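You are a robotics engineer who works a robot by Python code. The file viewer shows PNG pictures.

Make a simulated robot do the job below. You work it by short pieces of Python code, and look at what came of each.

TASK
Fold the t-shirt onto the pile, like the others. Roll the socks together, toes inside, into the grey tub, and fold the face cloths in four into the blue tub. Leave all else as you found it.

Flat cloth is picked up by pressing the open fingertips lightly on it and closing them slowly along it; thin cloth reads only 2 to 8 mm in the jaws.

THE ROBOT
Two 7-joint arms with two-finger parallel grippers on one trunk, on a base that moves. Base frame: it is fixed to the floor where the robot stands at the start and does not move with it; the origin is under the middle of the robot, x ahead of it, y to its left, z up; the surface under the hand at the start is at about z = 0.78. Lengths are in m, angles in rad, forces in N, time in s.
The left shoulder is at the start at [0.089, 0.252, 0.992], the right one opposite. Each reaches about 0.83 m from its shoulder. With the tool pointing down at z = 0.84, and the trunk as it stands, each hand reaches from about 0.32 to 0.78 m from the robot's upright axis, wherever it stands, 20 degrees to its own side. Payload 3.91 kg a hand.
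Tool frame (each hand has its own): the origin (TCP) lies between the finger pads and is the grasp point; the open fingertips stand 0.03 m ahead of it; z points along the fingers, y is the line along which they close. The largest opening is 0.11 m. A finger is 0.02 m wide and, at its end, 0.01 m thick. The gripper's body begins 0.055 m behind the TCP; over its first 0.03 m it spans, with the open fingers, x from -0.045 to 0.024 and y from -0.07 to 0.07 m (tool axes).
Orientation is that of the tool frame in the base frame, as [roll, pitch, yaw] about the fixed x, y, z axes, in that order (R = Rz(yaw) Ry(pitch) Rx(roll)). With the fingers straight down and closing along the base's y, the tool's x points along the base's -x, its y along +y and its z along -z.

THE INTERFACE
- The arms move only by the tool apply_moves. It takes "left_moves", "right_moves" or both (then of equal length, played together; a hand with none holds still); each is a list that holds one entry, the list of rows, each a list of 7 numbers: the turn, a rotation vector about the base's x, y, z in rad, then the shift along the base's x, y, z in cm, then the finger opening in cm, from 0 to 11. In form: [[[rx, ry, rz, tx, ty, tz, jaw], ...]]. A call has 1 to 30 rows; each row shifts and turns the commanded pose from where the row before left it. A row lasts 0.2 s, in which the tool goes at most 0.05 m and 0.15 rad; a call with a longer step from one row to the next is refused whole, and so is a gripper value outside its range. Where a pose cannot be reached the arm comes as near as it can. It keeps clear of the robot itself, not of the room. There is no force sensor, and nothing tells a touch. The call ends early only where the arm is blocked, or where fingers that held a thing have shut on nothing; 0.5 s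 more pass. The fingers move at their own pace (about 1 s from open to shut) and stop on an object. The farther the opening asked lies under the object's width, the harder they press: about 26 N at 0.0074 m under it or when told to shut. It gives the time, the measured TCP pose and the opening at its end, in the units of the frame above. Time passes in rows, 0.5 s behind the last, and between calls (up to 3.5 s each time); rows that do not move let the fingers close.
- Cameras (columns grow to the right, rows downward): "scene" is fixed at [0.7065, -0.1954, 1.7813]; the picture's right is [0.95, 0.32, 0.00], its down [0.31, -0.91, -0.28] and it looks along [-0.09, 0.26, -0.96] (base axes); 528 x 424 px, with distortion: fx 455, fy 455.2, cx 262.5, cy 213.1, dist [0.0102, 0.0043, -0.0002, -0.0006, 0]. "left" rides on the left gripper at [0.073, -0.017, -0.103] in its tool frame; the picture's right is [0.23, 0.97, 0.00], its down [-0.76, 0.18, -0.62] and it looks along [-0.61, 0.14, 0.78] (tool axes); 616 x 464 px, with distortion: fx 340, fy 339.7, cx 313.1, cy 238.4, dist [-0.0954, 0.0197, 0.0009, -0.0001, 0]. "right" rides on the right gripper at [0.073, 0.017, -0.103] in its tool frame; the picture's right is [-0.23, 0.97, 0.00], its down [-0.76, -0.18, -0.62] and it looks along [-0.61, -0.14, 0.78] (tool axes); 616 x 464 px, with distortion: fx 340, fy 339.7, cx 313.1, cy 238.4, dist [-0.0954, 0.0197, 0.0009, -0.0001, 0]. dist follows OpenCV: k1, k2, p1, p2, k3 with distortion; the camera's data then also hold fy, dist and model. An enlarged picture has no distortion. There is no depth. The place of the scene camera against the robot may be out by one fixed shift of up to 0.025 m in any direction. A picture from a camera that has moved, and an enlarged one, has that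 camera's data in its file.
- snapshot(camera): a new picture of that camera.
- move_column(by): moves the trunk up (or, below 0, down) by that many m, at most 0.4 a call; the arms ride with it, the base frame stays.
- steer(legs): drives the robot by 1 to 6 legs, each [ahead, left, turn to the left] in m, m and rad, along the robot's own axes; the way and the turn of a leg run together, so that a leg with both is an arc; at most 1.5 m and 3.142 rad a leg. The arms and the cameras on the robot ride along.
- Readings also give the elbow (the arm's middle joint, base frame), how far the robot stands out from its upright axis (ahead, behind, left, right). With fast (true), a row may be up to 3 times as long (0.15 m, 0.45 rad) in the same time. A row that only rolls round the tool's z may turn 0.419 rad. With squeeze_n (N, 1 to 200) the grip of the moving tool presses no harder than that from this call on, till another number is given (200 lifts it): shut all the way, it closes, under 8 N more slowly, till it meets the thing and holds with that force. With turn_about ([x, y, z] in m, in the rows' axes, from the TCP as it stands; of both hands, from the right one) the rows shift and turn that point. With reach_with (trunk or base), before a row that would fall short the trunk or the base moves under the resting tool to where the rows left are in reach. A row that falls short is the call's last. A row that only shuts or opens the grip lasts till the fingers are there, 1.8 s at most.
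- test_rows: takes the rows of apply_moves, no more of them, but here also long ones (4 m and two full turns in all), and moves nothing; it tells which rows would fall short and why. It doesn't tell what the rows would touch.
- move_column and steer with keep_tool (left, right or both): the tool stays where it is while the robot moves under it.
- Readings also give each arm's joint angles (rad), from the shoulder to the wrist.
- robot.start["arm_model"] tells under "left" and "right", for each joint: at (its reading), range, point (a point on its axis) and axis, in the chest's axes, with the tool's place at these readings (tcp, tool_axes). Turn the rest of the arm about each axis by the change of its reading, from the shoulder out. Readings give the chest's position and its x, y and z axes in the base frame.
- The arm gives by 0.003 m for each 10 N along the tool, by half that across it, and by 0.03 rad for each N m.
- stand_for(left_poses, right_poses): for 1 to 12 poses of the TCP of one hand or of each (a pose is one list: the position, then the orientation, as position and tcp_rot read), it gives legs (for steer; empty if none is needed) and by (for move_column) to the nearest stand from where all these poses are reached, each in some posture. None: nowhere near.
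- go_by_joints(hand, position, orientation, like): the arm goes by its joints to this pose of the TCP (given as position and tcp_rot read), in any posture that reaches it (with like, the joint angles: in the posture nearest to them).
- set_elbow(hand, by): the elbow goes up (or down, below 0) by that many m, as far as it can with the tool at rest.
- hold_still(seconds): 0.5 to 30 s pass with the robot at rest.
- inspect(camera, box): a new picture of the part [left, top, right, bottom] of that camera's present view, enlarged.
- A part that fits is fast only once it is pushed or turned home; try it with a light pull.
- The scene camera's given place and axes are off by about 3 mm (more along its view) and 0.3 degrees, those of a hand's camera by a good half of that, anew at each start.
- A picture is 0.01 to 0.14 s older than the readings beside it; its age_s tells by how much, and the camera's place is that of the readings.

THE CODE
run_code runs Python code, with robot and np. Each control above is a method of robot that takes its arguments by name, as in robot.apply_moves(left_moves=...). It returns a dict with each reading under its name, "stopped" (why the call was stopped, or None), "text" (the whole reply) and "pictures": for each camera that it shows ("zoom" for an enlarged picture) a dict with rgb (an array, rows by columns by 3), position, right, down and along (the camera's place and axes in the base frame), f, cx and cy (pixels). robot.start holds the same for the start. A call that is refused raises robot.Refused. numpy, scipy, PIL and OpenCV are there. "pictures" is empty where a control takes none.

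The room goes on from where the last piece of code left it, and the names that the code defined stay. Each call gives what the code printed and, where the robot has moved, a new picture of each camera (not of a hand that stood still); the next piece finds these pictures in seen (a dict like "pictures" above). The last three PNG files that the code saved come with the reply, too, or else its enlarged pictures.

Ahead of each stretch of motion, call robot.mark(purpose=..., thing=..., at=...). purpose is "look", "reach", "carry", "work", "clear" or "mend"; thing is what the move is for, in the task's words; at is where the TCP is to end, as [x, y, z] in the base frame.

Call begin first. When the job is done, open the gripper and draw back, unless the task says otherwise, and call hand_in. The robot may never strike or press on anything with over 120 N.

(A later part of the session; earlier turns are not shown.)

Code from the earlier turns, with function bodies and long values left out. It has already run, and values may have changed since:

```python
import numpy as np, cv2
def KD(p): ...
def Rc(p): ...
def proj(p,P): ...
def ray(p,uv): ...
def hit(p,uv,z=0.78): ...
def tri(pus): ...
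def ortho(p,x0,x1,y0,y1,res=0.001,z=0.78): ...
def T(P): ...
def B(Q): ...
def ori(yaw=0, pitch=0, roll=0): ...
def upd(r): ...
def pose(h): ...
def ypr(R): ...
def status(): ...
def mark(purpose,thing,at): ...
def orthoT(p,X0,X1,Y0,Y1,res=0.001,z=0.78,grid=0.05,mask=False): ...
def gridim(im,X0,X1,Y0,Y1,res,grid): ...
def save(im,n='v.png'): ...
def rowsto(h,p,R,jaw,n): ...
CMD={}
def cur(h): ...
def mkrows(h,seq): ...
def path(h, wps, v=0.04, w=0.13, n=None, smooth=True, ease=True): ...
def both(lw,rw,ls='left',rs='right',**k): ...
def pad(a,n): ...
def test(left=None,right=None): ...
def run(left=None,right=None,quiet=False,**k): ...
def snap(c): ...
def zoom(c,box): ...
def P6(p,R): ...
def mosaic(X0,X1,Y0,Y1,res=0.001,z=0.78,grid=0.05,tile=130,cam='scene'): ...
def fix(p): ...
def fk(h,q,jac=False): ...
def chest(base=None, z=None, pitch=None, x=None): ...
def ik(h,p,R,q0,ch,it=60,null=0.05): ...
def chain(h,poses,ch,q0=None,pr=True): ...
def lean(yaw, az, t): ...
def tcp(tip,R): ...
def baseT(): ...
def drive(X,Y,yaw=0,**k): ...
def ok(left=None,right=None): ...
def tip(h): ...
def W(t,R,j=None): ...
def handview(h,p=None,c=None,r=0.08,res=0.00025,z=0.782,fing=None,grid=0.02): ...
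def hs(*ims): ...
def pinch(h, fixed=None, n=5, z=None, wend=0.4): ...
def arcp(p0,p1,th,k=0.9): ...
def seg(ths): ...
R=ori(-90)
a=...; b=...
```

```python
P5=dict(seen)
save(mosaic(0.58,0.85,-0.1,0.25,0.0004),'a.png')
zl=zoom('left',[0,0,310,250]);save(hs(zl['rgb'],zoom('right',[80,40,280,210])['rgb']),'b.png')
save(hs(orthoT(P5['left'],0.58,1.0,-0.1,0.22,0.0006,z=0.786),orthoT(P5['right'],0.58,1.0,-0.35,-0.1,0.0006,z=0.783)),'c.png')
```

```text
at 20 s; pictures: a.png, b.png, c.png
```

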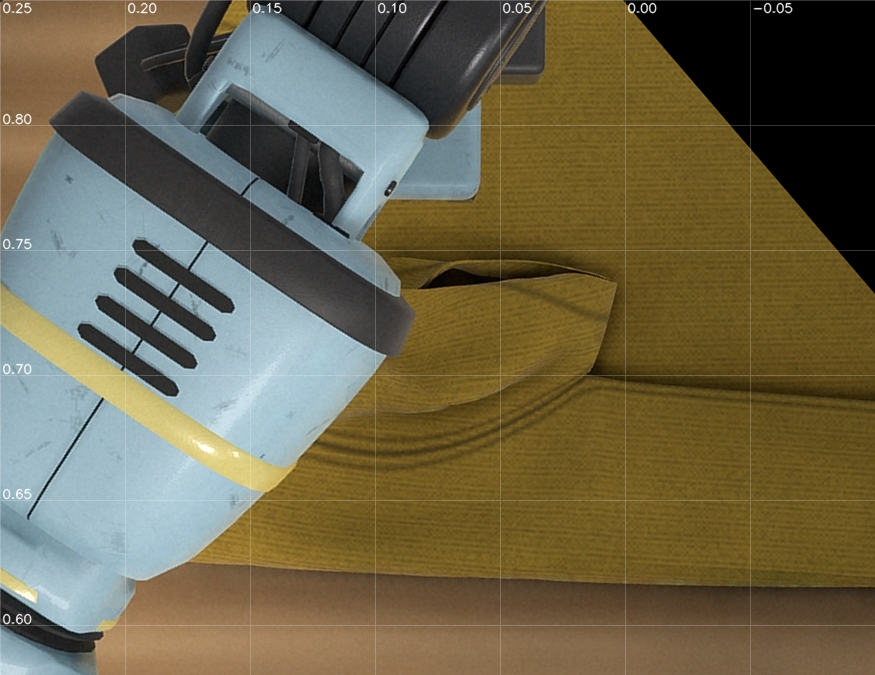

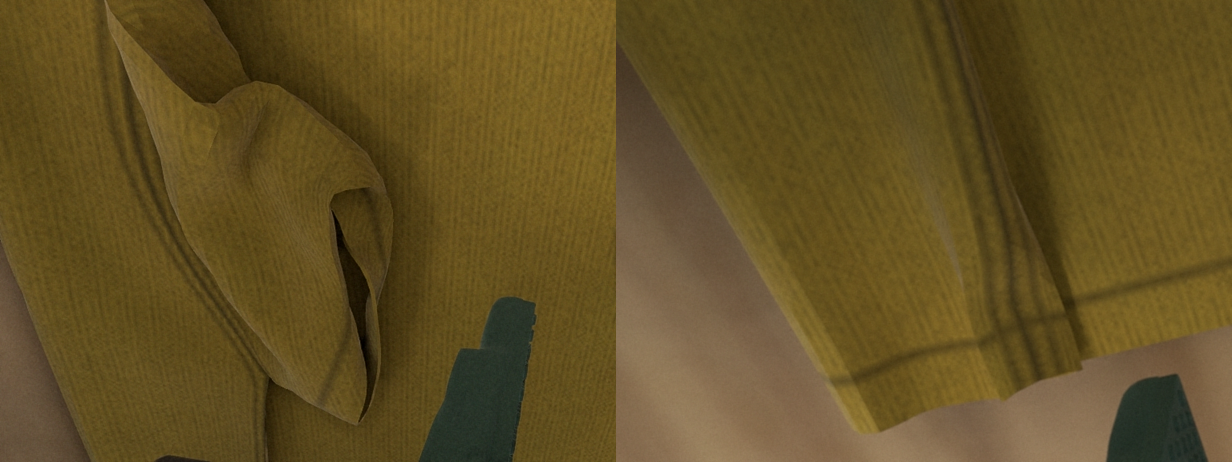

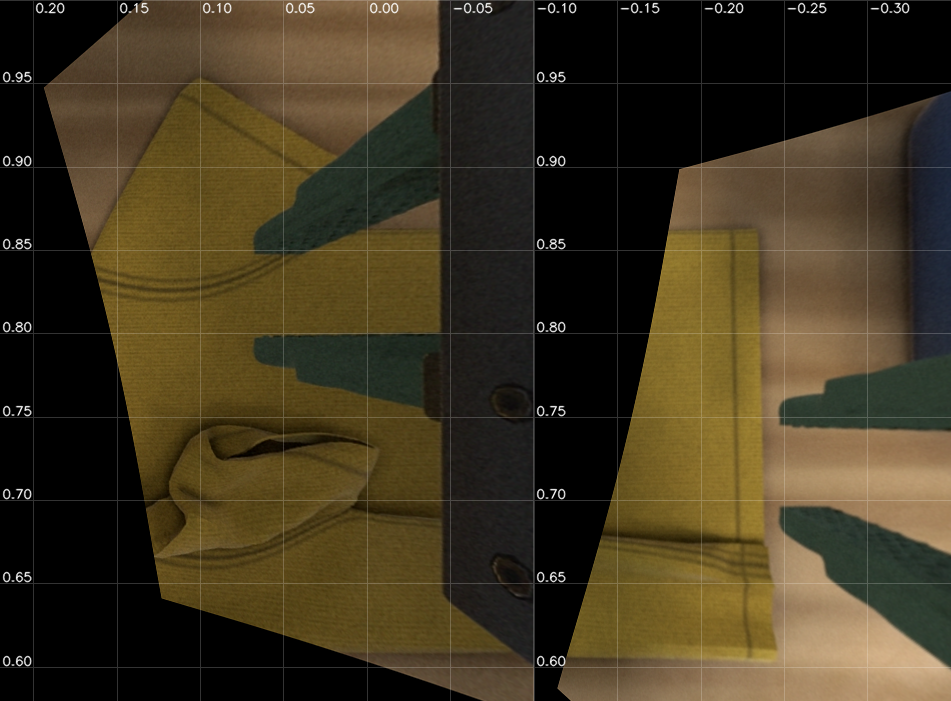

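```python
R=ori(-90)
mark('mend','t-shirt',[0.724,0.095,0.818])
a=path('left',[W([0.745,0.094,0.84],R,3.0),W([0.724,0.095,0.81],R,3.0),W([0.724,0.095,0.788],R,3.0)],v=0.03)
p=a[-1][0]
a+=[(p,R,j) for j in (2.2,1.4,0.6,0,0)]
r=run(a)
save(zoom('left',[170,60,450,270])['rgb'],'a.png')
```

```text
left [0.7247 0.0951 0.8183] [-90.    0.2  -0. ] w 0.0049 q [ 2.35  0.5  -1.77  1.47  1.72 -1.46 -0.61] elb [0.52 0.33 1.04]
right [ 0.7302 -0.2227  0.8799] [-90.    0.   -0.2] w 0.0299 q [ 2.52  0.48 -1.85  1.41 -1.27  1.5  -0.7 ] elb [ 0.51 -0.44  1.08]
base [ 0.13  -0.054] -0.7 chest [ 0.202 -0.055  1.008] trunk [-0.25, 0.264] out [0.66, 0.32, 0.46, 0.46] t 28.1 stopped None
at 28 s; pictures: scene, left, a.png
```

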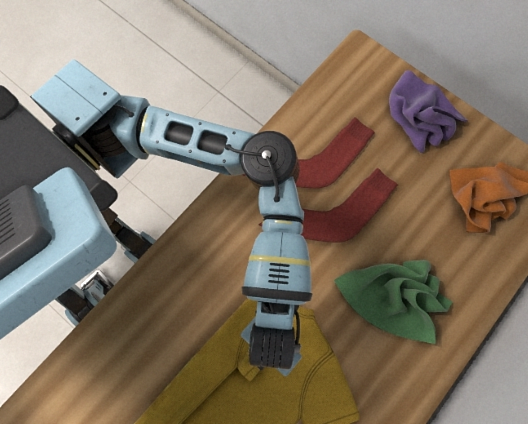

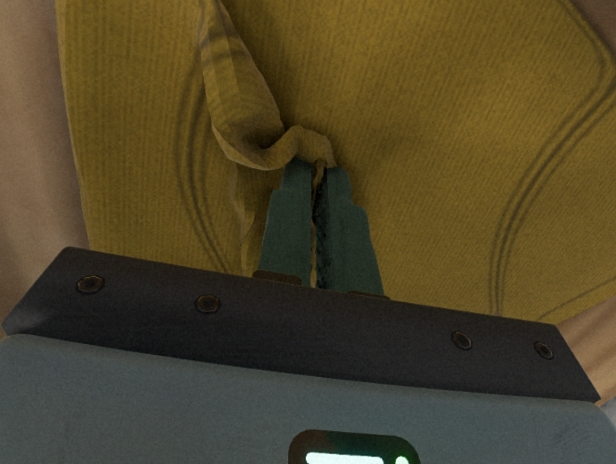

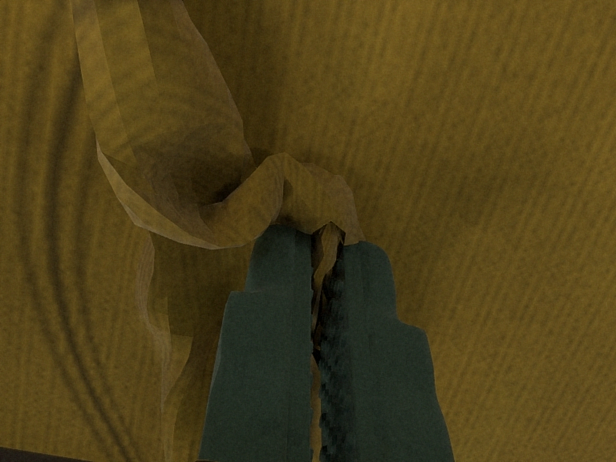

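```python
mark('mend','t-shirt',[0.75,0.092,0.826])
a=path('left',[W([0.733,0.094,0.797],R,0),W([0.752,0.092,0.796],R,0)],v=0.012)
r=run(a)
```

```text
left [0.7524 0.0915 0.8257] [-90.1   0.2  -0.1] w 0.0049 q [ 2.34  0.44 -1.75  1.32  1.73 -1.49 -0.7 ] elb [0.53 0.31 1.04]
right [ 0.7303 -0.2226  0.8799] [-90.    0.   -0.2] w 0.0299 q [ 2.52  0.48 -1.85  1.41 -1.27  1.5  -0.7 ] elb [ 0.51 -0.44  1.08]
base [ 0.13  -0.054] -0.7 chest [ 0.202 -0.055  1.008] trunk [-0.255, 0.259] out [0.68, 0.32, 0.44, 0.46] t 29.4 stopped None
at 29 s; pictures: scene, left
```

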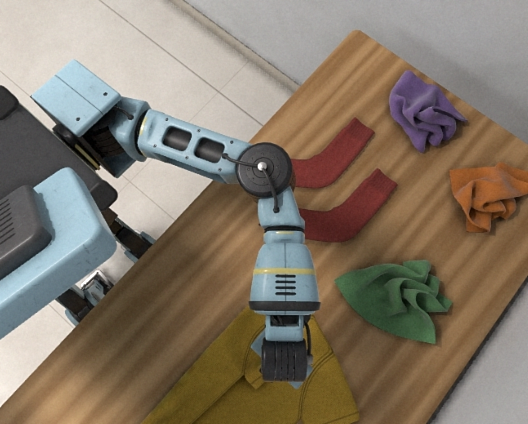

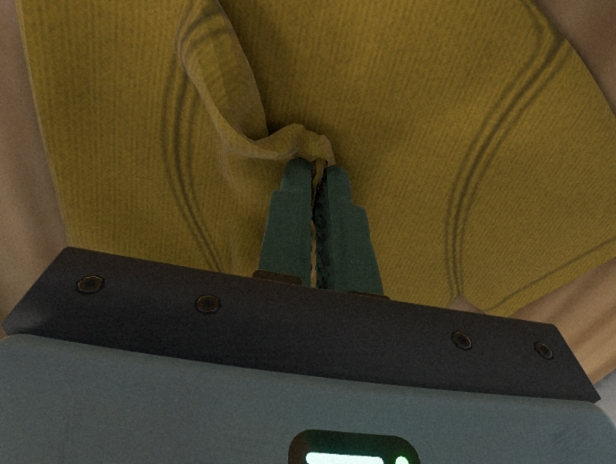

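```python
save(hs(mosaic(0.58,0.85,-0.1,0.25,0.0005),orthoT(seen['left'],0.58,0.85,-0.05,0.2,0.0005,z=0.786)),'a.png')
```

```text
at 30 s; pictures: a.png
```

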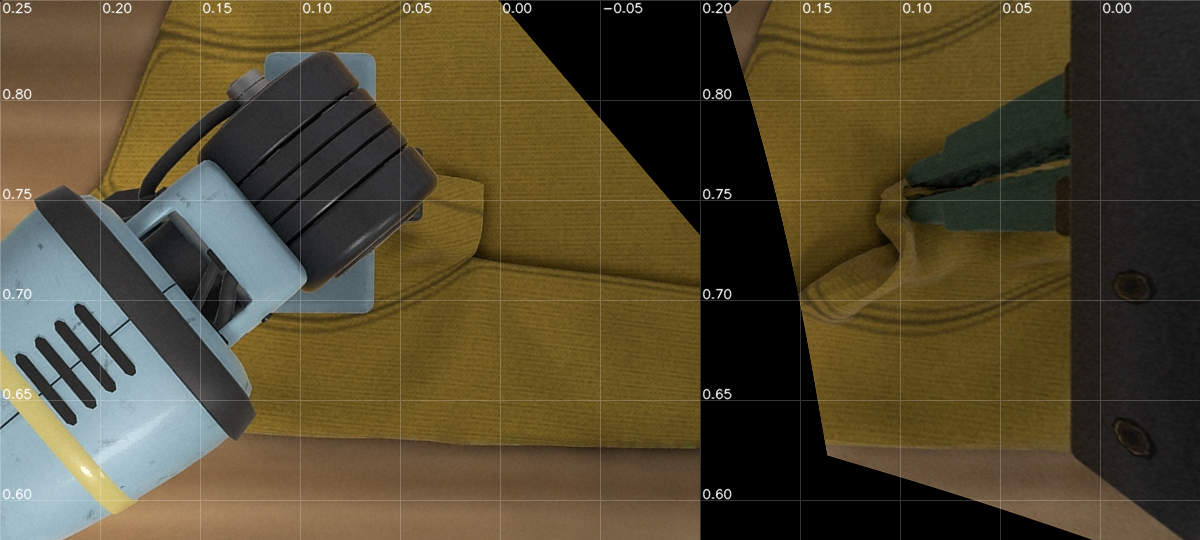

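```python
mark('mend','t-shirt',[0.716,0.092,0.826])
a=path('left',[W([0.725,0.092,0.83],R,0),W([0.68,0.092,0.858],R,0),W([0.703,0.092,0.828],lean(-90,180,8),0),W([0.716,0.092,0.795],lean(-90,180,16),0)],v=0.025)
r=run(a)
save(hs(mosaic(0.58,0.85,-0.1,0.25,0.0005),orthoT(snap('left'),0.58,0.85,-0.05,0.2,0.0005,z=0.786)),'a.png')
```

```text
left [0.7242 0.091  0.8236] [-90.2  -0.  -16.2] w 0.0048 q [ 2.31  0.37 -1.75  1.17  1.92 -1.69 -0.78] elb [0.54 0.29 1.03]
right [ 0.7302 -0.2225  0.8797] [-90.    0.   -0.2] w 0.0299 q [ 2.52  0.48 -1.85  1.41 -1.27  1.5  -0.7 ] elb [ 0.51 -0.44  1.08]
base [ 0.13  -0.054] -0.7 chest [ 0.202 -0.055  1.008] trunk [-0.255, 0.259] out [0.71, 0.32, 0.42, 0.46] t 31.8 stopped None
at 32 s; pictures: scene, left, a.png
```

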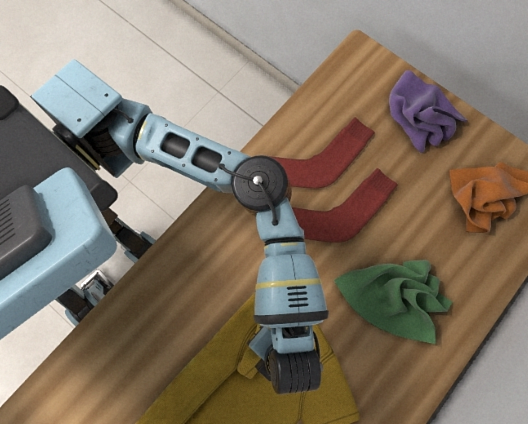

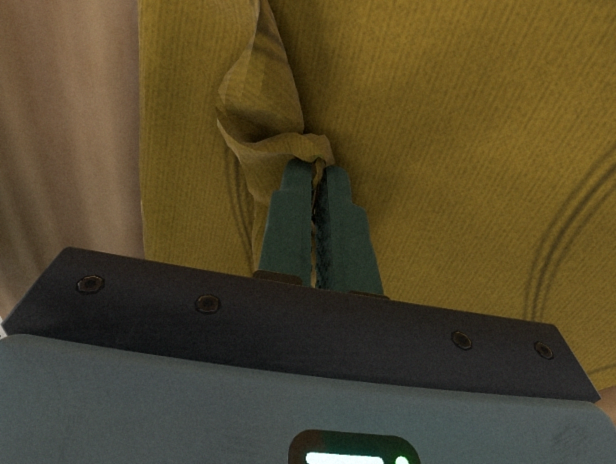

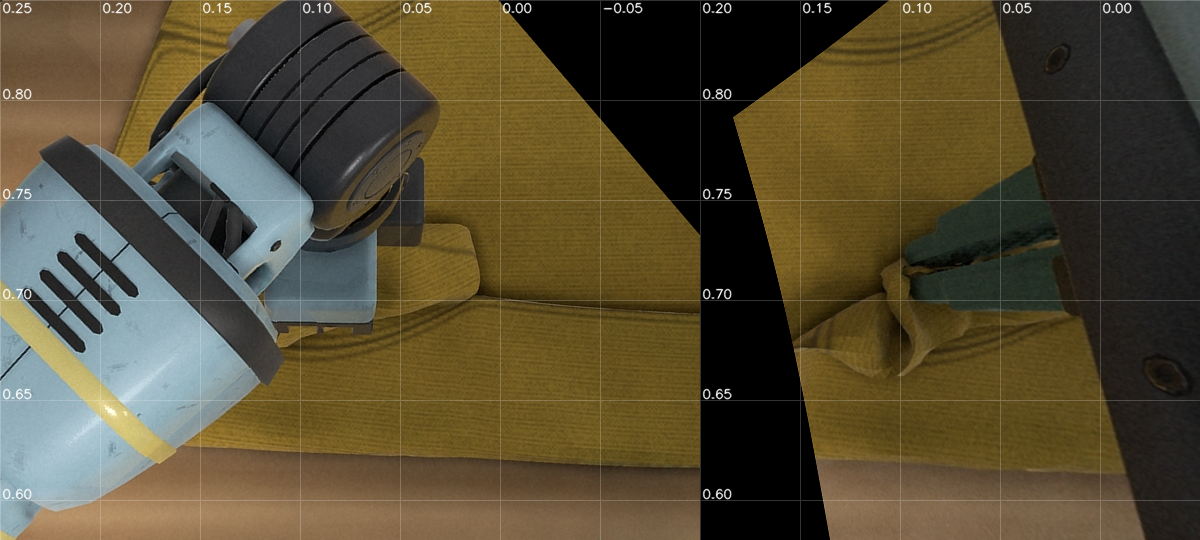

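```python
mark('clear','t-shirt',[0.80,0.10,0.88])
a=[W([0.722,0.093,0.795],lean(-90,180,13),1.2),W([0.731,0.095,0.793],lean(-90,180,8),2.2),W([0.743,0.097,0.791],lean(-90,180,3),3.0)]
a+=path(a[-1],[W([0.775,0.10,0.790],R),W([0.80,0.10,0.795],R),W([0.81,0.10,0.85],R)],v=0.02)
r=run(a)
save(hs(mosaic(0.58,0.85,-0.1,0.25,0.0005),orthoT(snap('left'),0.58,0.85,-0.05,0.2,0.0005,z=0.786)),'a.png')
```

```text
left [0.8108 0.0993 0.8795] [-90.   -0.   -0.3] w 0.0301 q [ 2.38  0.26 -1.72  0.88  1.77 -1.61 -0.96] elb [0.55 0.25 1.05]
right [ 0.73   -0.2226  0.8797] [-90.    0.   -0.2] w 0.0299 q [ 2.51  0.48 -1.85  1.41 -1.27  1.49 -0.7 ] elb [ 0.51 -0.44  1.08]
base [ 0.13  -0.054] -0.7 chest [ 0.202 -0.055  1.009] trunk [-0.255, 0.259] out [0.74, 0.32, 0.38, 0.46] t 34.2 stopped None
at 34 s; pictures: scene, left, a.png
```

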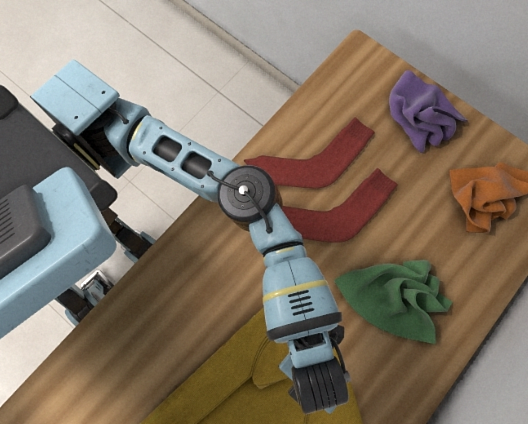

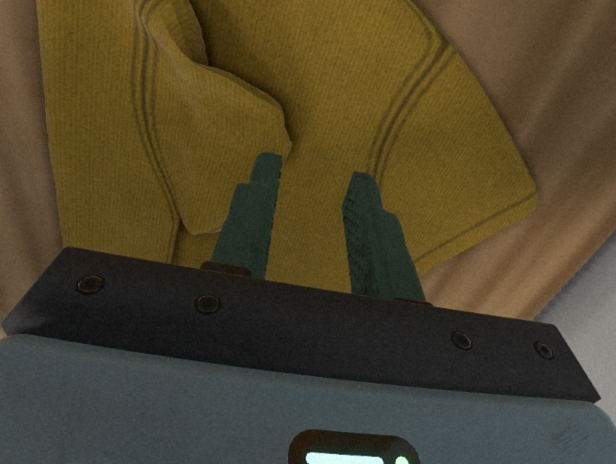

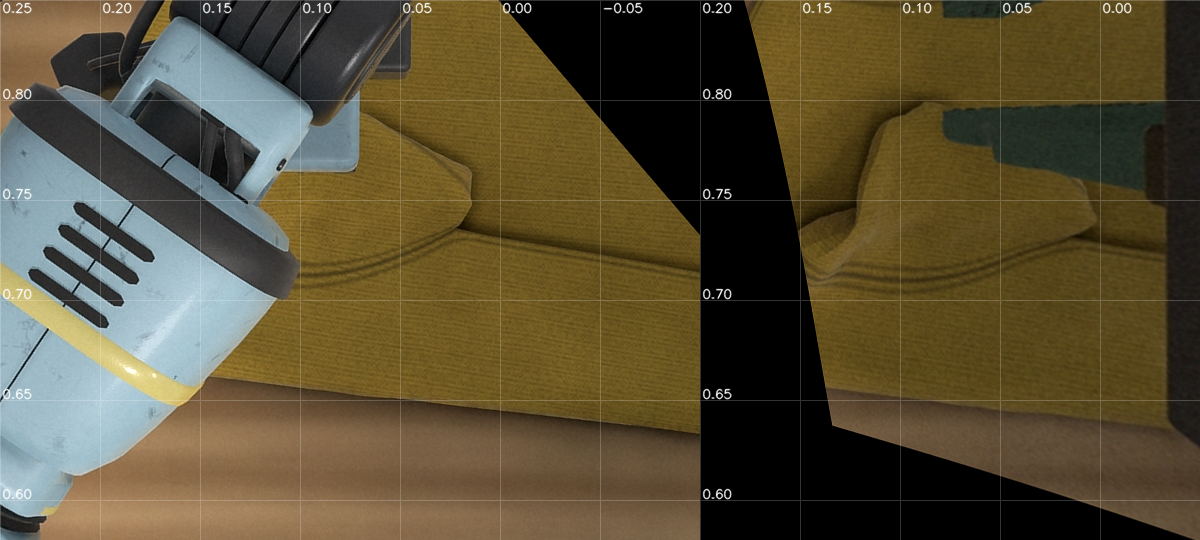

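```python
P6_=dict(left=snap('left'),right=snap('right'))
save(hs(orthoT(P6_['left'],0.56,1.04,-0.1,0.22,0.0006,z=0.785),orthoT(P6_['right'],0.56,1.04,-0.35,-0.1,0.0006,z=0.783)),'a.png')
save(mosaic(0.56,1.04,-0.25,0.28,0.0006),'b.png')
```

```text
at 34 s; pictures: a.png, b.png
```

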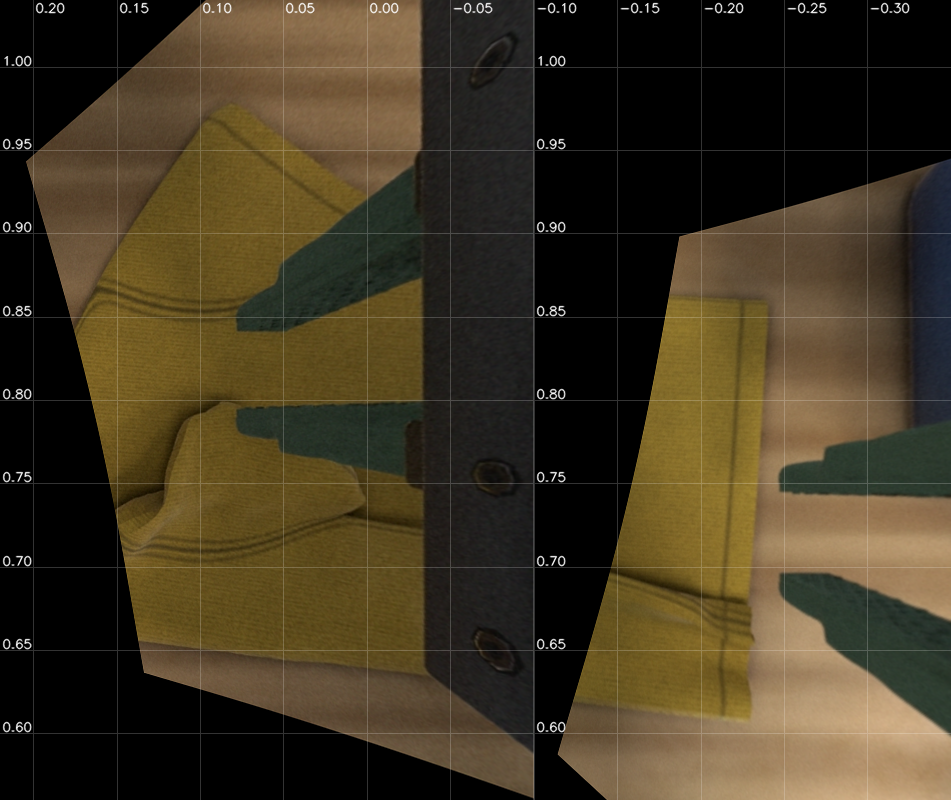

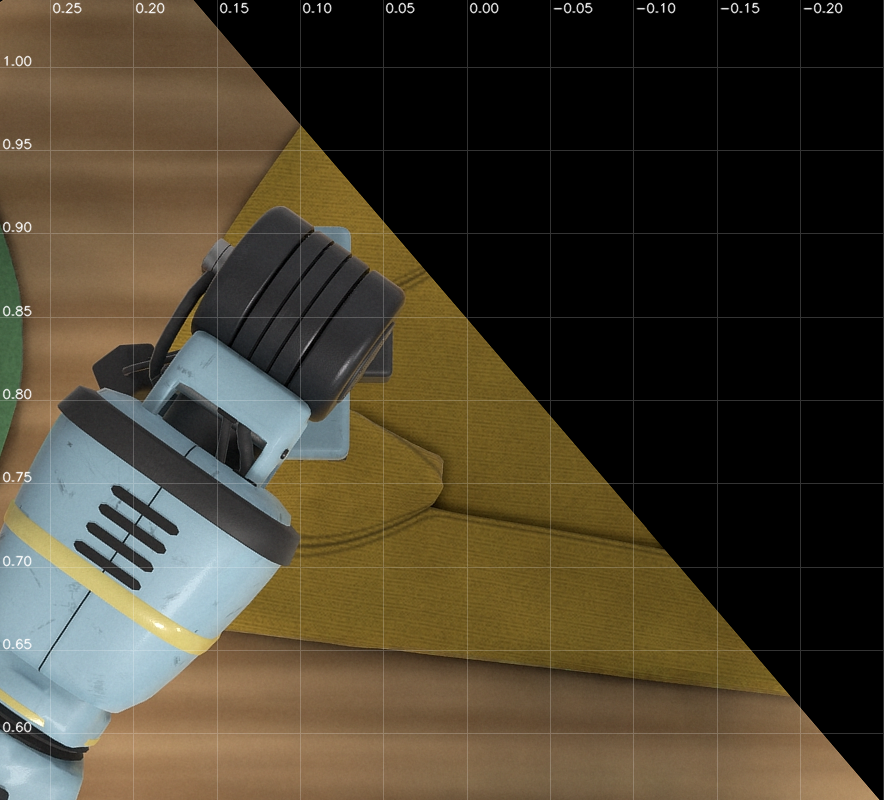

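```python
ang=-4.4
def fold2(ths,L0,L1,R0,R1,tl=50,tr=32):
    a=[W(arcp(L0,L1,t),lean(-90+ang,ang,tl*t/180),0) for t in ths]
    b=[W(arcp(R0,R1,t,1.0),lean(-90+ang,ang,tr*t/180),0) for t in ths]
    return a,b
L0,L1=[0.938,0.092,0.786],[0.706,0.110,0.802];R0,R1=[0.826,-0.222,0.783],[0.745,-0.216,0.794]
a,b=fold2([0,60,120,150,180],L0,L1,R0,R1)
a=[W([0.955,0.09,0.83],ori(-90+ang))]+a;b=[W([0.84,-0.22,0.83],ori(-90+ang))]+b
print(robot.stand_for(left_poses=[P6(x[0],x[1]) for x in a],right_poses=[P6(x[0],x[1]) for x in b])['text'])
for bx in (0.24,0.27,0.30):
  for by in (-0.15,-0.05,0.03,0.08):
    ch=chest([bx,by]);_,o1=chain('left',a,ch,pr=False);_,o2=chain('right',b,ch,pr=False)
    print(bx,by,'L',o1[:,0].max().round(3),o1[:,1].round(2),'R',o2[:,0].max().round(3),o2[:,1].round(2))
```

```text
legs: [[0.225, 0.0, 0.0]]
by: 0.2
0.24 -0.15 L 0.071 [0.36 0.43 0.47 0.24 0.   0.  ] R 0.0 [0.45 0.5  0.5  0.49 0.44 0.37]
0.24 -0.05 L 0.043 [0.35 0.43 0.48 0.29 0.02 0.  ] R 0.0 [0.43 0.49 0.49 0.41 0.29 0.21]
0.24 0.03 L 0.016 [0.27 0.29 0.48 0.39 0.14 0.04] R 0.0 [0.41 0.47 0.48 0.37 0.24 0.16]
0.24 0.08 L 0.031 [0.2  0.19 0.48 0.44 0.25 0.15] R 0.0 [0.39 0.46 0.47 0.38 0.25 0.16]
0.27 -0.15 L 0.13 [0.38 0.44 0.46 0.14 0.   0.  ] R 0.0 [0.45 0.51 0.5  0.45 0.34 0.27]
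0.27 -0.05 L 0.089 [0.38 0.45 0.46 0.18 0.   0.  ] R 0.0 [0.43 0.49 0.48 0.3  0.18 0.11]
0.27 0.03 L 0.017 [0.37 0.44 0.47 0.3  0.06 0.  ] R 0.0 [0.4  0.47 0.46 0.26 0.13 0.05]
0.27 0.08 L 0.736 [0.07 0.   0.   0.   0.   0.  ] R 0.0 [0.39 0.45 0.46 0.27 0.14 0.06]
0.3 -0.15 L 0.199 [0.39 0.45 0.44 0.04 0.   0.  ] R 0.0 [0.46 0.51 0.49 0.35 0.25 0.19]
0.3 -0.05 L 0.135 [0.4  0.46 0.45 0.09 0.   0.  ] R 0.0 [0.43 0.49 0.47 0.2  0.08 0.01]
0.3 0.03 L 0.05 [0.4  0.46 0.46 0.21 0.   0.  ] R 0.023 [0.4  0.46 0.45 0.15 0.03 0.  ]
0.3 0.08 L 0.0 [0.35 0.43 0.46 0.31 0.1  0.02] R 0.02 [0.38 0.44 0.44 0.16 0.04 0.  ]
at 34 s; pictures: scene
```

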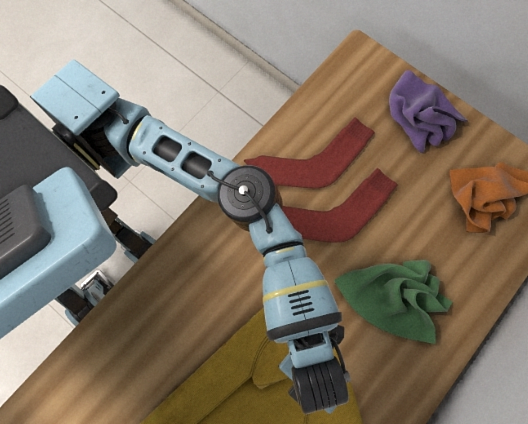

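```python
mark('reach','t-shirt',[0.955,0.09,0.86])
r=upd(robot.move_column(by=0.15));CMD.clear();print(r['text']);status()
c,Rc_=chest();b=baseT();print('chest x',c[0]-b[0],'z',c[2],'pitch',np.degrees(np.arctan2(Rc_[0,2],Rc_[2,2])))
```

```text
clock: 36.6
left_position: [0.7893, -0.2123, 1.0285]
left_tcp_rot: [-3.133, 0.002, 1.183]
left_width: 0.0301
left_joint angles: [1.995, 0.084, -0.97, 0.581, 1.042, -1.861, -1.154]
left_elbow: [0.5638, -0.016, 1.148]
right_position: [0.5941, -0.4814, 1.0288]
right_tcp_rot: [3.141, 0.0, 1.189]
right_width: 0.0299
right_joint angles: [2.129, 0.442, -1.499, 1.26, -1.518, 1.707, -0.754]
right_elbow: [0.3051, -0.5817, 1.1758]
trunk travel left (down, up): [-0.405, 0.109]
robot x, y, heading: [0.1, -0.099, -0.398]
stands out: [0.74, 0.29, 0.33, 0.44]
chest position: [0.1412, -0.1167, 1.1511]
chest axes: [[0.8285, -0.3428, -0.4427], [0.3823, 0.924, 0.0], [0.4091, -0.1693, 0.8967]]
left [0.8112 0.0999 1.0285] [-90.1   0.1  -0.5] w 0.0301 q [ 2.    0.08 -0.97  0.58  1.04 -1.86 -1.15] elb [0.53 0.2  1.15]
right [ 0.7315 -0.2228  1.0288] [-89.8  -0.    0. ] w 0.0299 q [ 2.13  0.44 -1.5   1.26 -1.52  1.71 -0.75] elb [ 0.5  -0.42  1.18]
base [ 0.13  -0.054] -0.7 chest [ 0.175 -0.055  1.151] trunk [-0.405, 0.109] out [0.74, 0.29, 0.33, 0.44] t 36.6 stopped None
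chest x 0.04483179957498404 z 1.1511 pitch 26.277386012483586
at 37 s; pictures: scene, right, left
```

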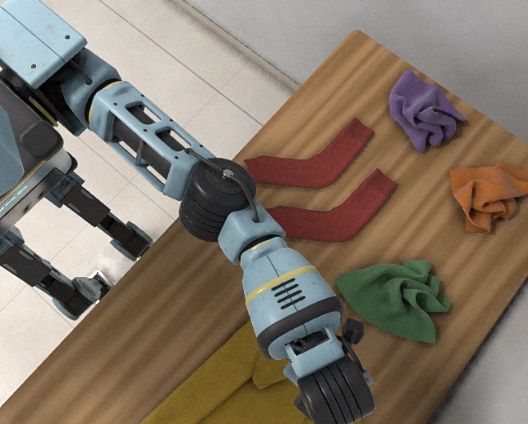

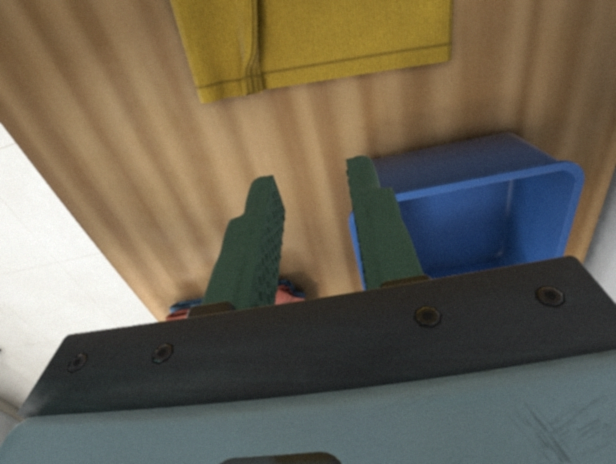

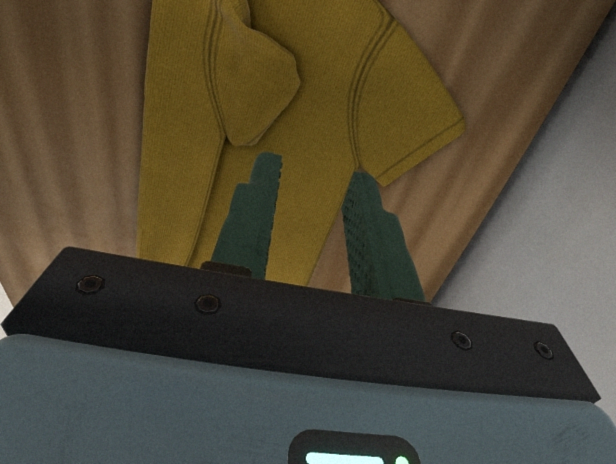

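```python
def CH(bx,by,yaw=0): 
    c,Rc_=chest();b=baseT()
    return chest([bx,by,yaw],z=c[2],pitch=np.degrees(np.arccos(Rc_[2,2])),x=np.linalg.norm(c[:2]-b[:2]))
a,b=fold2([0,60,120,150,180],L0,L1,R0,R1,50,40)
a=[W([0.955,0.09,0.83],ori(-90+ang))]+a;b=[W([0.84,-0.22,0.83],ori(-90+ang))]+b
qL=np.array([2.0,0.5,-1.5,1.3,1.5,-1.5,-0.7])
for bx in (0.26,0.28,0.30):
  for by in (-0.12,-0.05,0.0,0.05):
    ch=CH(bx,by);_,o1=chain('left',a,ch,q0=qL,pr=False);_,o2=chain('right',b,ch,pr=False)
    print(bx,by,'L',o1[:,0].max().round(3),o1[:,1].round(2),'R',o2[:,0].max().round(3),o2[:,1].round(2))
chain('left',a,CH(0.29,-0.03),q0=qL);
for nm,l in [('sleeve tip',[(P6_['left'],(537,190)),(seen['left'],(464,122))])]:
    X,e=tri(l);print(nm,T(X).round(4),e)
```

```text
0.26 -0.12 L 0.0 [0.33 0.53 0.67 0.26 0.09 0.13] R 0.0 [0.61 0.66 0.69 0.52 0.43 0.25]
0.26 -0.05 L 0.907 [0.04 0.   0.   0.   0.   0.  ] R 0.0 [0.61 0.67 0.7  0.43 0.34 0.13]
0.26 0.0 L 0.908 [0.07 0.   0.   0.   0.   0.  ] R 0.0 [0.61 0.67 0.71 0.4  0.31 0.07]
0.26 0.05 L 0.944 [0.07 0.07 0.   0.   0.   0.  ] R 0.0 [0.61 0.67 0.72 0.39 0.3  0.04]
0.28 -0.12 L 0.0 [0.56 0.61 0.66 0.19 0.03 0.08] R 0.0 [0.62 0.66 0.68 0.45 0.38 0.24]
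0.28 -0.05 L 0.0 [0.51 0.57 0.65 0.23 0.07 0.12] R 0.0 [0.62 0.67 0.67 0.36 0.28 0.1 ]
0.28 0.0 L 0.0 [0.32 0.42 0.64 0.29 0.14 0.18] R 0.0 [0.61 0.67 0.64 0.33 0.24 0.03]
0.28 0.05 L 0.012 [0.07 0.18 0.62 0.37 0.23 0.26] R 0.0 [0.61 0.67 0.63 0.32 0.23 0.01]
0.3 -0.12 L 0.015 [0.57 0.62 0.66 0.12 0.   0.03] R 0.0 [0.62 0.66 0.66 0.39 0.32 0.24]
0.3 -0.05 L 0.0 [0.56 0.61 0.64 0.16 0.01 0.07] R 0.0 [0.62 0.66 0.59 0.29 0.22 0.08]
0.3 0.0 L 0.0 [0.48 0.52 0.63 0.22 0.08 0.13] R 0.002 [0.61 0.67 0.56 0.26 0.18 0.  ]
0.3 0.05 L 0.0 [0.29 0.36 0.63 0.31 0.18 0.22] R 0.013 [0.61 0.67 0.55 0.25 0.17 0.  ]
l [0.96 0.09 0.86] [-94.  -0.   0.] q [ 1.87  0.11 -1.54  0.68  1.46 -1.45 -1.08] err 0.000 margin 0.51 j2 elb [0.68 0.23 1.09]
l [0.94 0.09 0.82] [-94.  -0.   0.] q [ 1.79  0.16 -1.53  0.78  1.4  -1.4  -1.02] err 0.000 margin 0.56 j2 elb [0.68 0.25 1.06]
l [0.87 0.1  0.91] [-94.  -0.  17.] q [ 1.93  0.52 -1.59  1.63  1.23 -1.37 -0.5 ] err 0.000 margin 0.64 j6 elb [0.65 0.36 1.11]
l [0.75 0.11 0.91] [-94.  -0.  33.] q [ 1.9   0.73 -1.69  2.3   0.78 -1.47 -0.  ] err 0.000 margin 0.22 j4 elb [0.62 0.42 1.1 ]
l [0.7  0.11 0.88] [-94.  -0.  42.] q [ 1.67  0.75 -1.72  2.45  0.37 -1.59  0.09] err 0.000 margin 0.07 j4 elb [0.6  0.43 1.04]
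l [0.68 0.11 0.82] [-94.  -0.  50.] q [ 1.14  0.76 -1.5   2.4  -0.14 -1.57 -0.11] err 0.000 margin 0.11 j4 elb [0.52 0.43 0.94]
sleeve tip [0.9789 0.0897 0.7742] [array([-1.7,  1.5]), array([ 1. , -1.1])]
at 37 s; pictures: none, as the robot has not moved
```

```python
mark('reach','t-shirt',[0.955,0.09,0.86])
drive(0.28,-0.035)
R=ori(-90+ang)
a,b=both([W([0.95,0.09,0.825],R,3.0)],[W([0.839,-0.224,0.825],R,2.8)],v=0.04)
if ok(a,b):
    r=run(a,b);save(hs(handview('left'),handview('right')),'a.png')
```

```text
base [ 0.278 -0.035  0.248]
every row is in reach
left [0.9507 0.0903 0.8542] [-94.4   0.1  -0.1] w 0.0301 q [ 1.72  0.02 -1.01  0.56  0.95 -1.59 -1.2 ] elb [0.66 0.2  1.06]
right [ 0.8395 -0.2236  0.8546] [-94.2  -0.   -0.1] w 0.0269 q [ 1.85  0.6  -1.6   1.5  -1.71  1.44 -0.58] elb [ 0.63 -0.45  1.09]
base [ 0.278 -0.035] 0.2 chest [ 0.324 -0.034  1.151] trunk [-0.405, 0.109] out [0.73, 0.29, 0.32, 0.48] t 40.3 stopped None
at 40 s; pictures: scene, right, left, a.png
```

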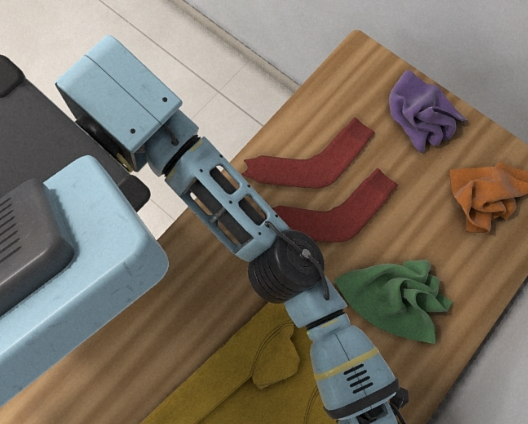

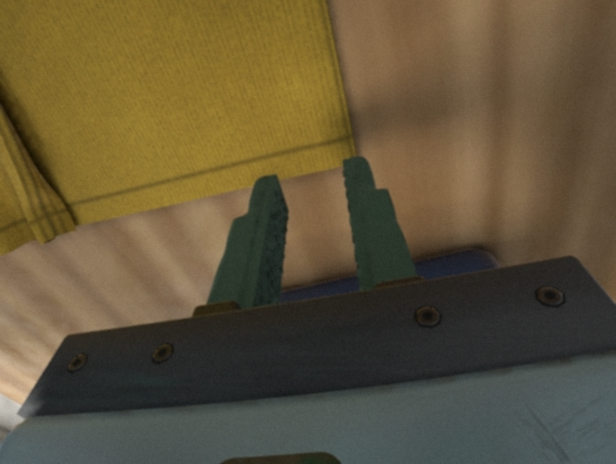

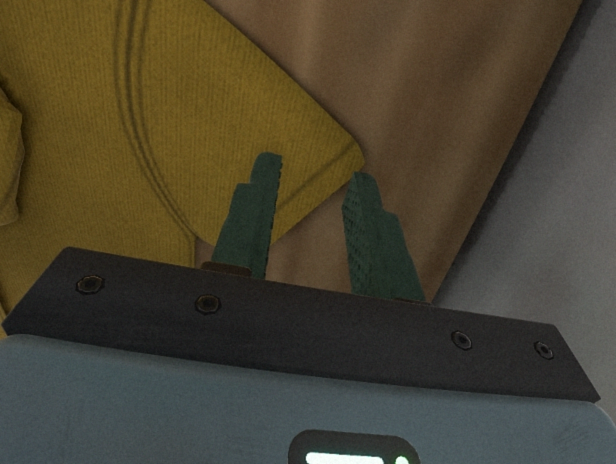

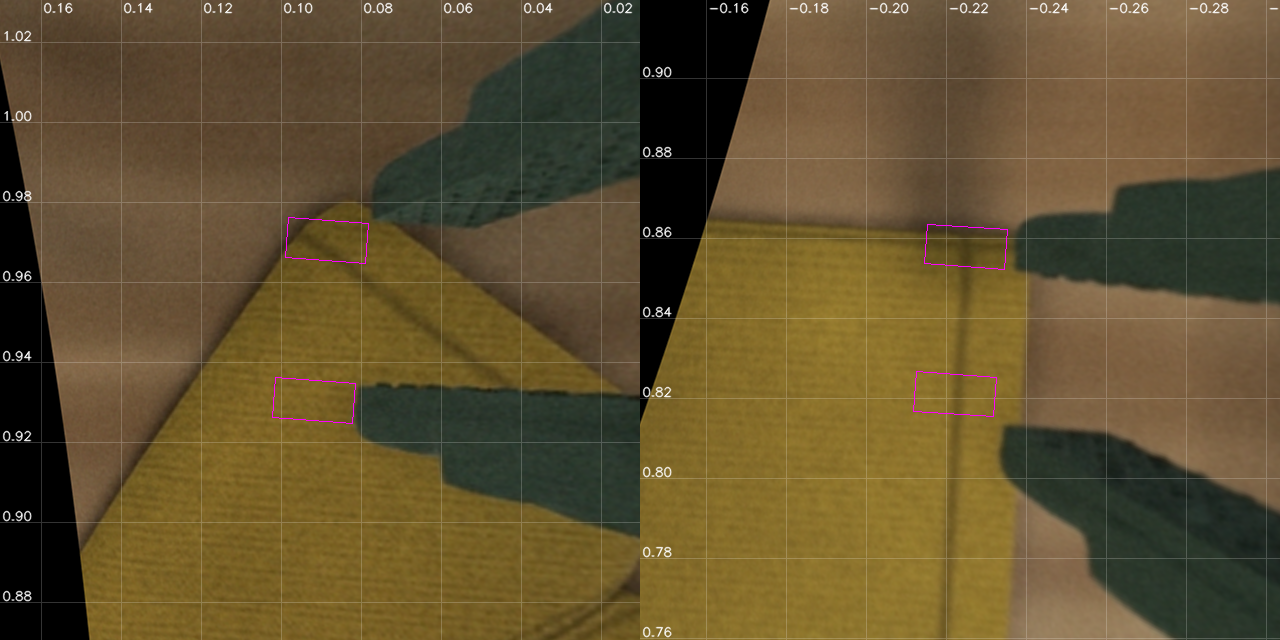

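```python
mark('reach','t-shirt',[0.954,0.089,0.812])
a,b=both([W([0.954,0.089,0.789],R),W([0.954,0.089,0.7815],R)],[W([0.8405,-0.224,0.787],R),W([0.8405,-0.224,0.7795],R)],v=0.02)
r=run(a,b,quiet=True)
dl=tip('left')[2]-0.7815;dr=tip('right')[2]-0.7795;print(dl,dr)
if dl>0.001 and dr>0.001:
    mark('work','t-shirt',[0.941,0.09,0.812])
    r=run(pinch('left',[-1,0],z=tip('left')[2]-0.002),pinch('right',[-1,0],z=tip('right')[2]-0.0017))
    a=zoom('left',[220,100,420,250]);b=zoom('right',[220,100,420,250]);save(hs(a['rgb'],b['rgb']),'b.png')
```

```text
right off by [0.0015 0.0001 0.0028] 0.004
0.0026004130469170494 0.0028000980480777926
left [0.9422 0.0893 0.8146] [-94.4  -0.1   0.3] w 0.002 q [ 1.66  0.04 -1.07  0.59  0.97 -1.52 -1.18] elb [0.66 0.2  1.04]
right [ 0.8297 -0.2234  0.8127] [-94.2  -0.3   0.2] w 0.0 q [ 1.8   0.6  -1.64  1.5  -1.75  1.35 -0.57] elb [ 0.63 -0.45  1.07]
base [ 0.278 -0.035] 0.2 chest [ 0.323 -0.034  1.151] trunk [-0.405, 0.109] out [0.72, 0.29, 0.32, 0.48] t 43.4 stopped None
at 43 s; pictures: scene, right, left, b.png
```

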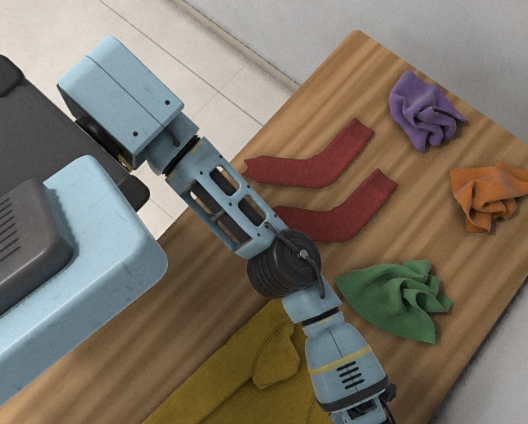

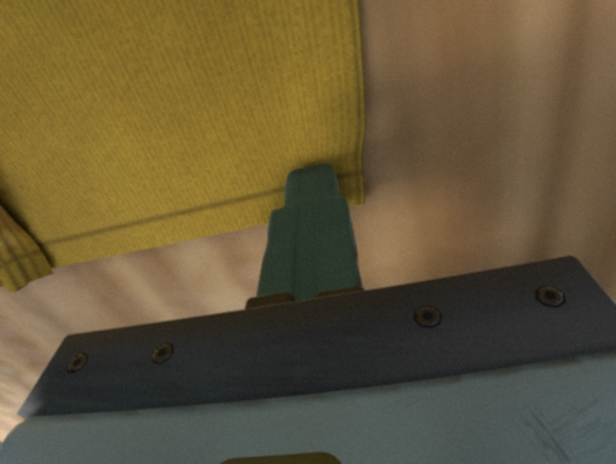

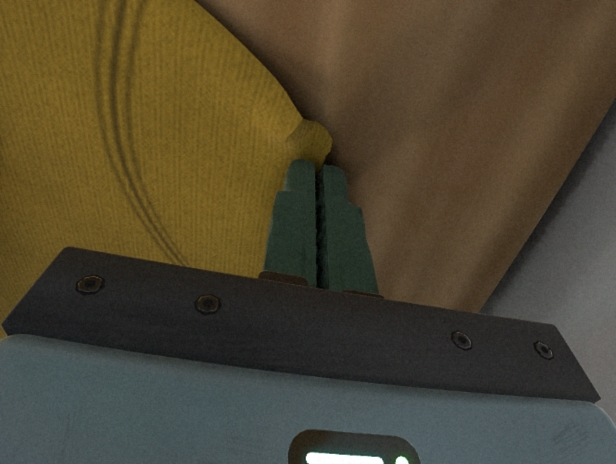

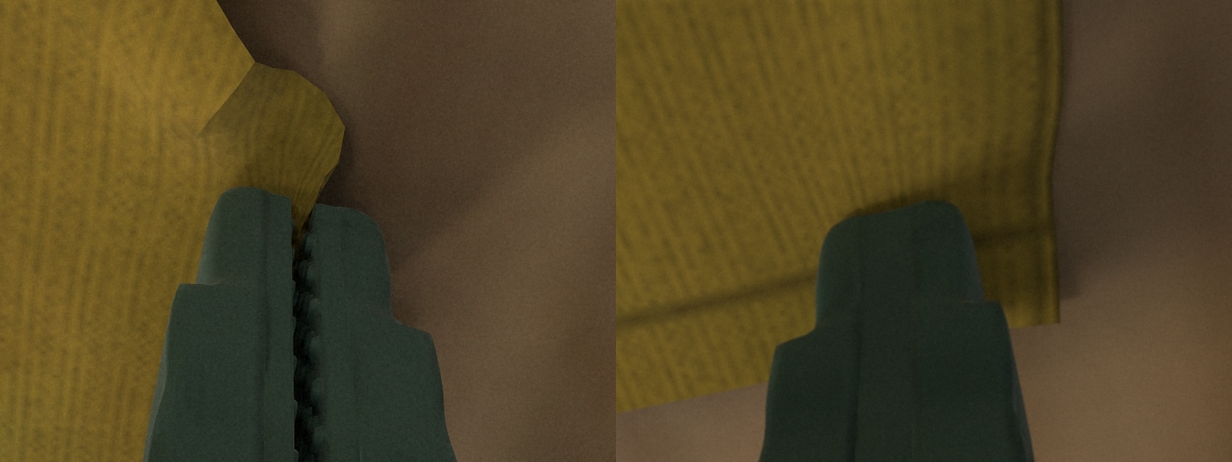

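```python
mark('mend','t-shirt',[0.835,-0.224,0.825])
b=[W([0.83,-0.224,0.789],R,0),W([0.831,-0.224,0.795],R,1.8),W([0.832,-0.224,0.795],R,3.6)]
r=run(None,b);save(hs(handview('right',r=0.06,res=0.0002),zoom('right',[220,100,420,250])['rgb']),'a.png')
```

```text
left [0.9424 0.0892 0.8146] [-94.4  -0.1   0.3] w 0.002 q [ 1.66  0.04 -1.07  0.59  0.97 -1.52 -1.18] elb [0.66 0.2  1.04]
right [ 0.832  -0.2243  0.8244] [-94.2  -0.   -0.1] w 0.036 q [ 1.82  0.6  -1.63  1.5  -1.74  1.38 -0.57] elb [ 0.63 -0.45  1.08]
base [ 0.278 -0.035] 0.2 chest [ 0.323 -0.034  1.151] trunk [-0.405, 0.109] out [0.72, 0.29, 0.32, 0.48] t 44.3 stopped None
at 44 s; pictures: scene, right, a.png
```

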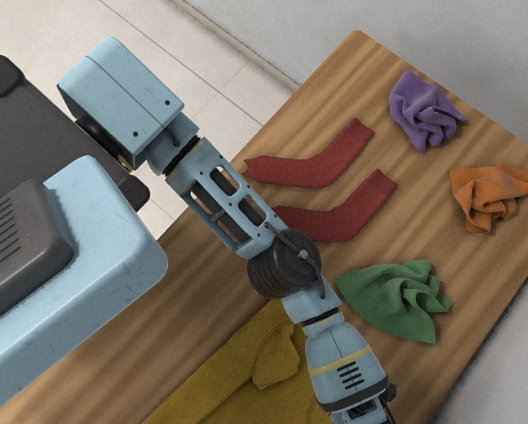

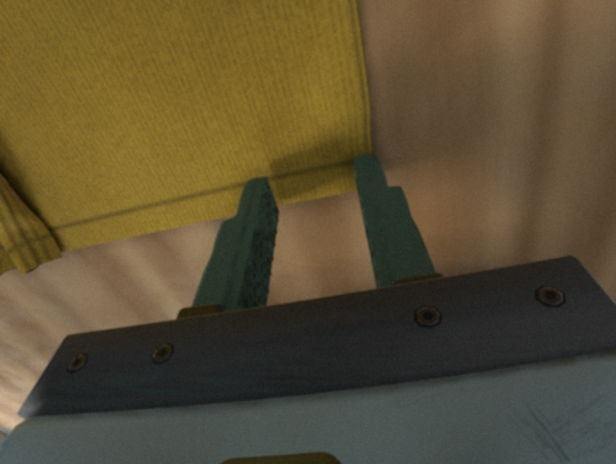

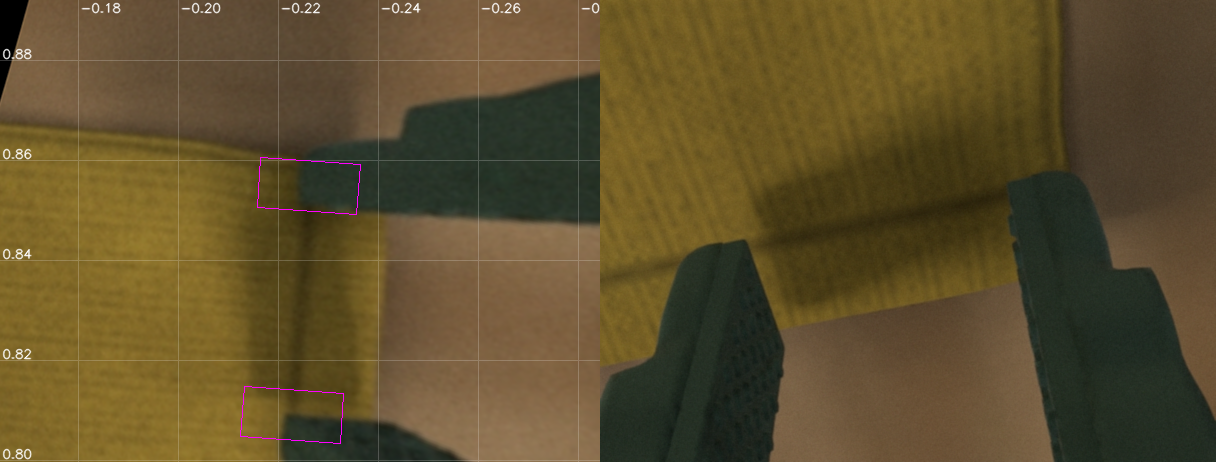

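```python
R2=lean(-90+ang,180,0.9)
mark('mend','t-shirt',[0.822,-0.224,0.81])
b=[W([0.8355,-0.225,0.787],R2,3.6),W([0.836,-0.225,0.7795],R2,3.6),W([0.836,-0.225,0.7785],R2,3.6)]
r=run(None,b,quiet=True);print(tip('right'),ypr(pose('right')[1]))
r=run(None,pinch('right',[-1,0],n=7));save(zoom('right',[220,100,420,250])['rgb'],'a.png')
```

```text
right off by [ 0.0004 -0.0001  0.0035] 0.006
[ 0.83652011 -0.22506146  0.78200244] [-94.15185576  -0.11459156  -0.7215059 ]
right off by [0.0023 0.     0.0039] 0.011
left [0.942  0.0894 0.8146] [-94.4  -0.1   0.3] w 0.002 q [ 1.66  0.04 -1.07  0.59  0.97 -1.52 -1.18] elb [0.66 0.2  1.04]
right [ 0.8228 -0.2237  0.8124] [-94.5  -0.1  -0.3] w 0.0056 q [ 1.79  0.61 -1.64  1.52 -1.75  1.36 -0.55] elb [ 0.63 -0.45  1.07]
base [ 0.278 -0.035] 0.2 chest [ 0.323 -0.034  1.151] trunk [-0.405, 0.109] out [0.72, 0.29, 0.32, 0.49] t 51.8 stopped None
at 52 s; pictures: scene, right, a.png
```

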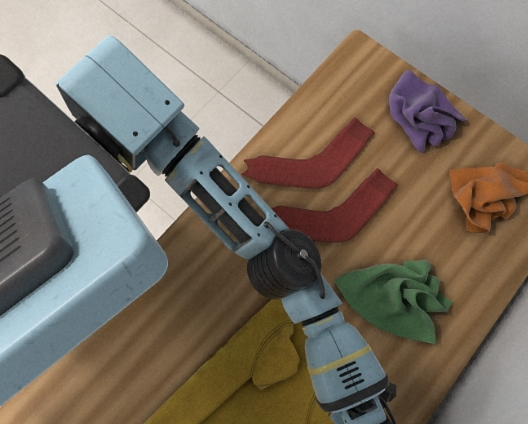

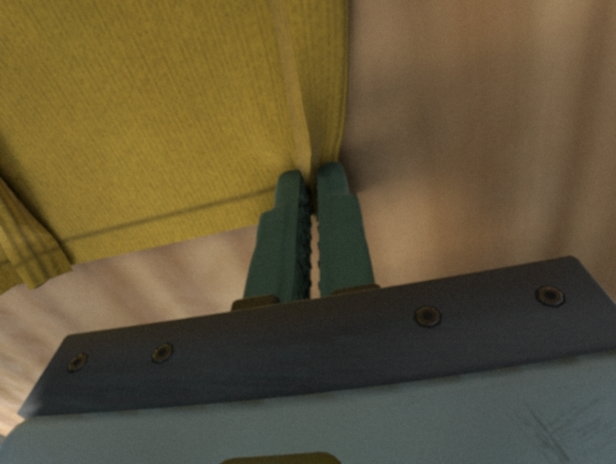

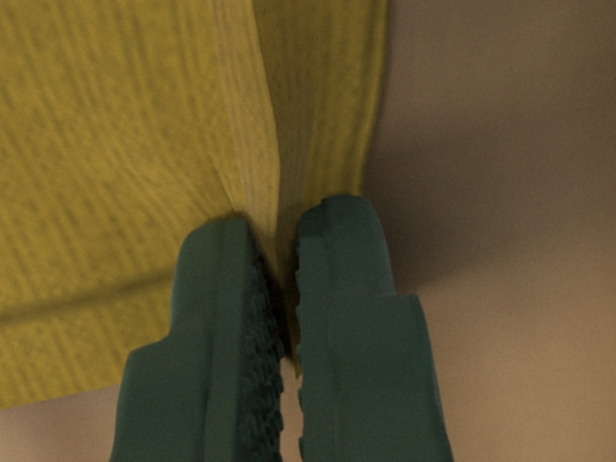

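```python
L0,L1=[0.941,0.089,0.786],[0.716,0.106,0.802];R0,R1=[0.821,-0.224,0.783],[0.749,-0.218,0.794]
a,b=fold2([6,16,28,40,52,64,76,88,100,112,124,136,148,160,170,177,180],L0,L1,R0,R1,50,40)
mark('work','t-shirt',a[-1][0])
if ok(a,b):
    r=run(a,b);save(mosaic(0.56,0.95,-0.25,0.28,0.0006),'a.png')
```

```text
every row is in reach
left [0.6929 0.1077 0.8205] [-94.2  -0.1  50.1] w 0.0017 q [ 1.06  0.74 -1.36  2.34 -0.12 -1.51 -0.21] elb [0.49 0.42 0.93]
right [ 0.7304 -0.2165  0.817 ] [-94.6  -0.   40.3] w 0.0053 q [ 1.66  0.8  -1.83  2.25 -2.82  1.44  0.2 ] elb [ 0.58 -0.5   1.05]
base [ 0.278 -0.035] 0.2 chest [ 0.324 -0.034  1.152] trunk [-0.405, 0.109] out [0.49, 0.29, 0.52, 0.54] t 55.6 stopped None
at 56 s; pictures: scene, right, left, a.png
```

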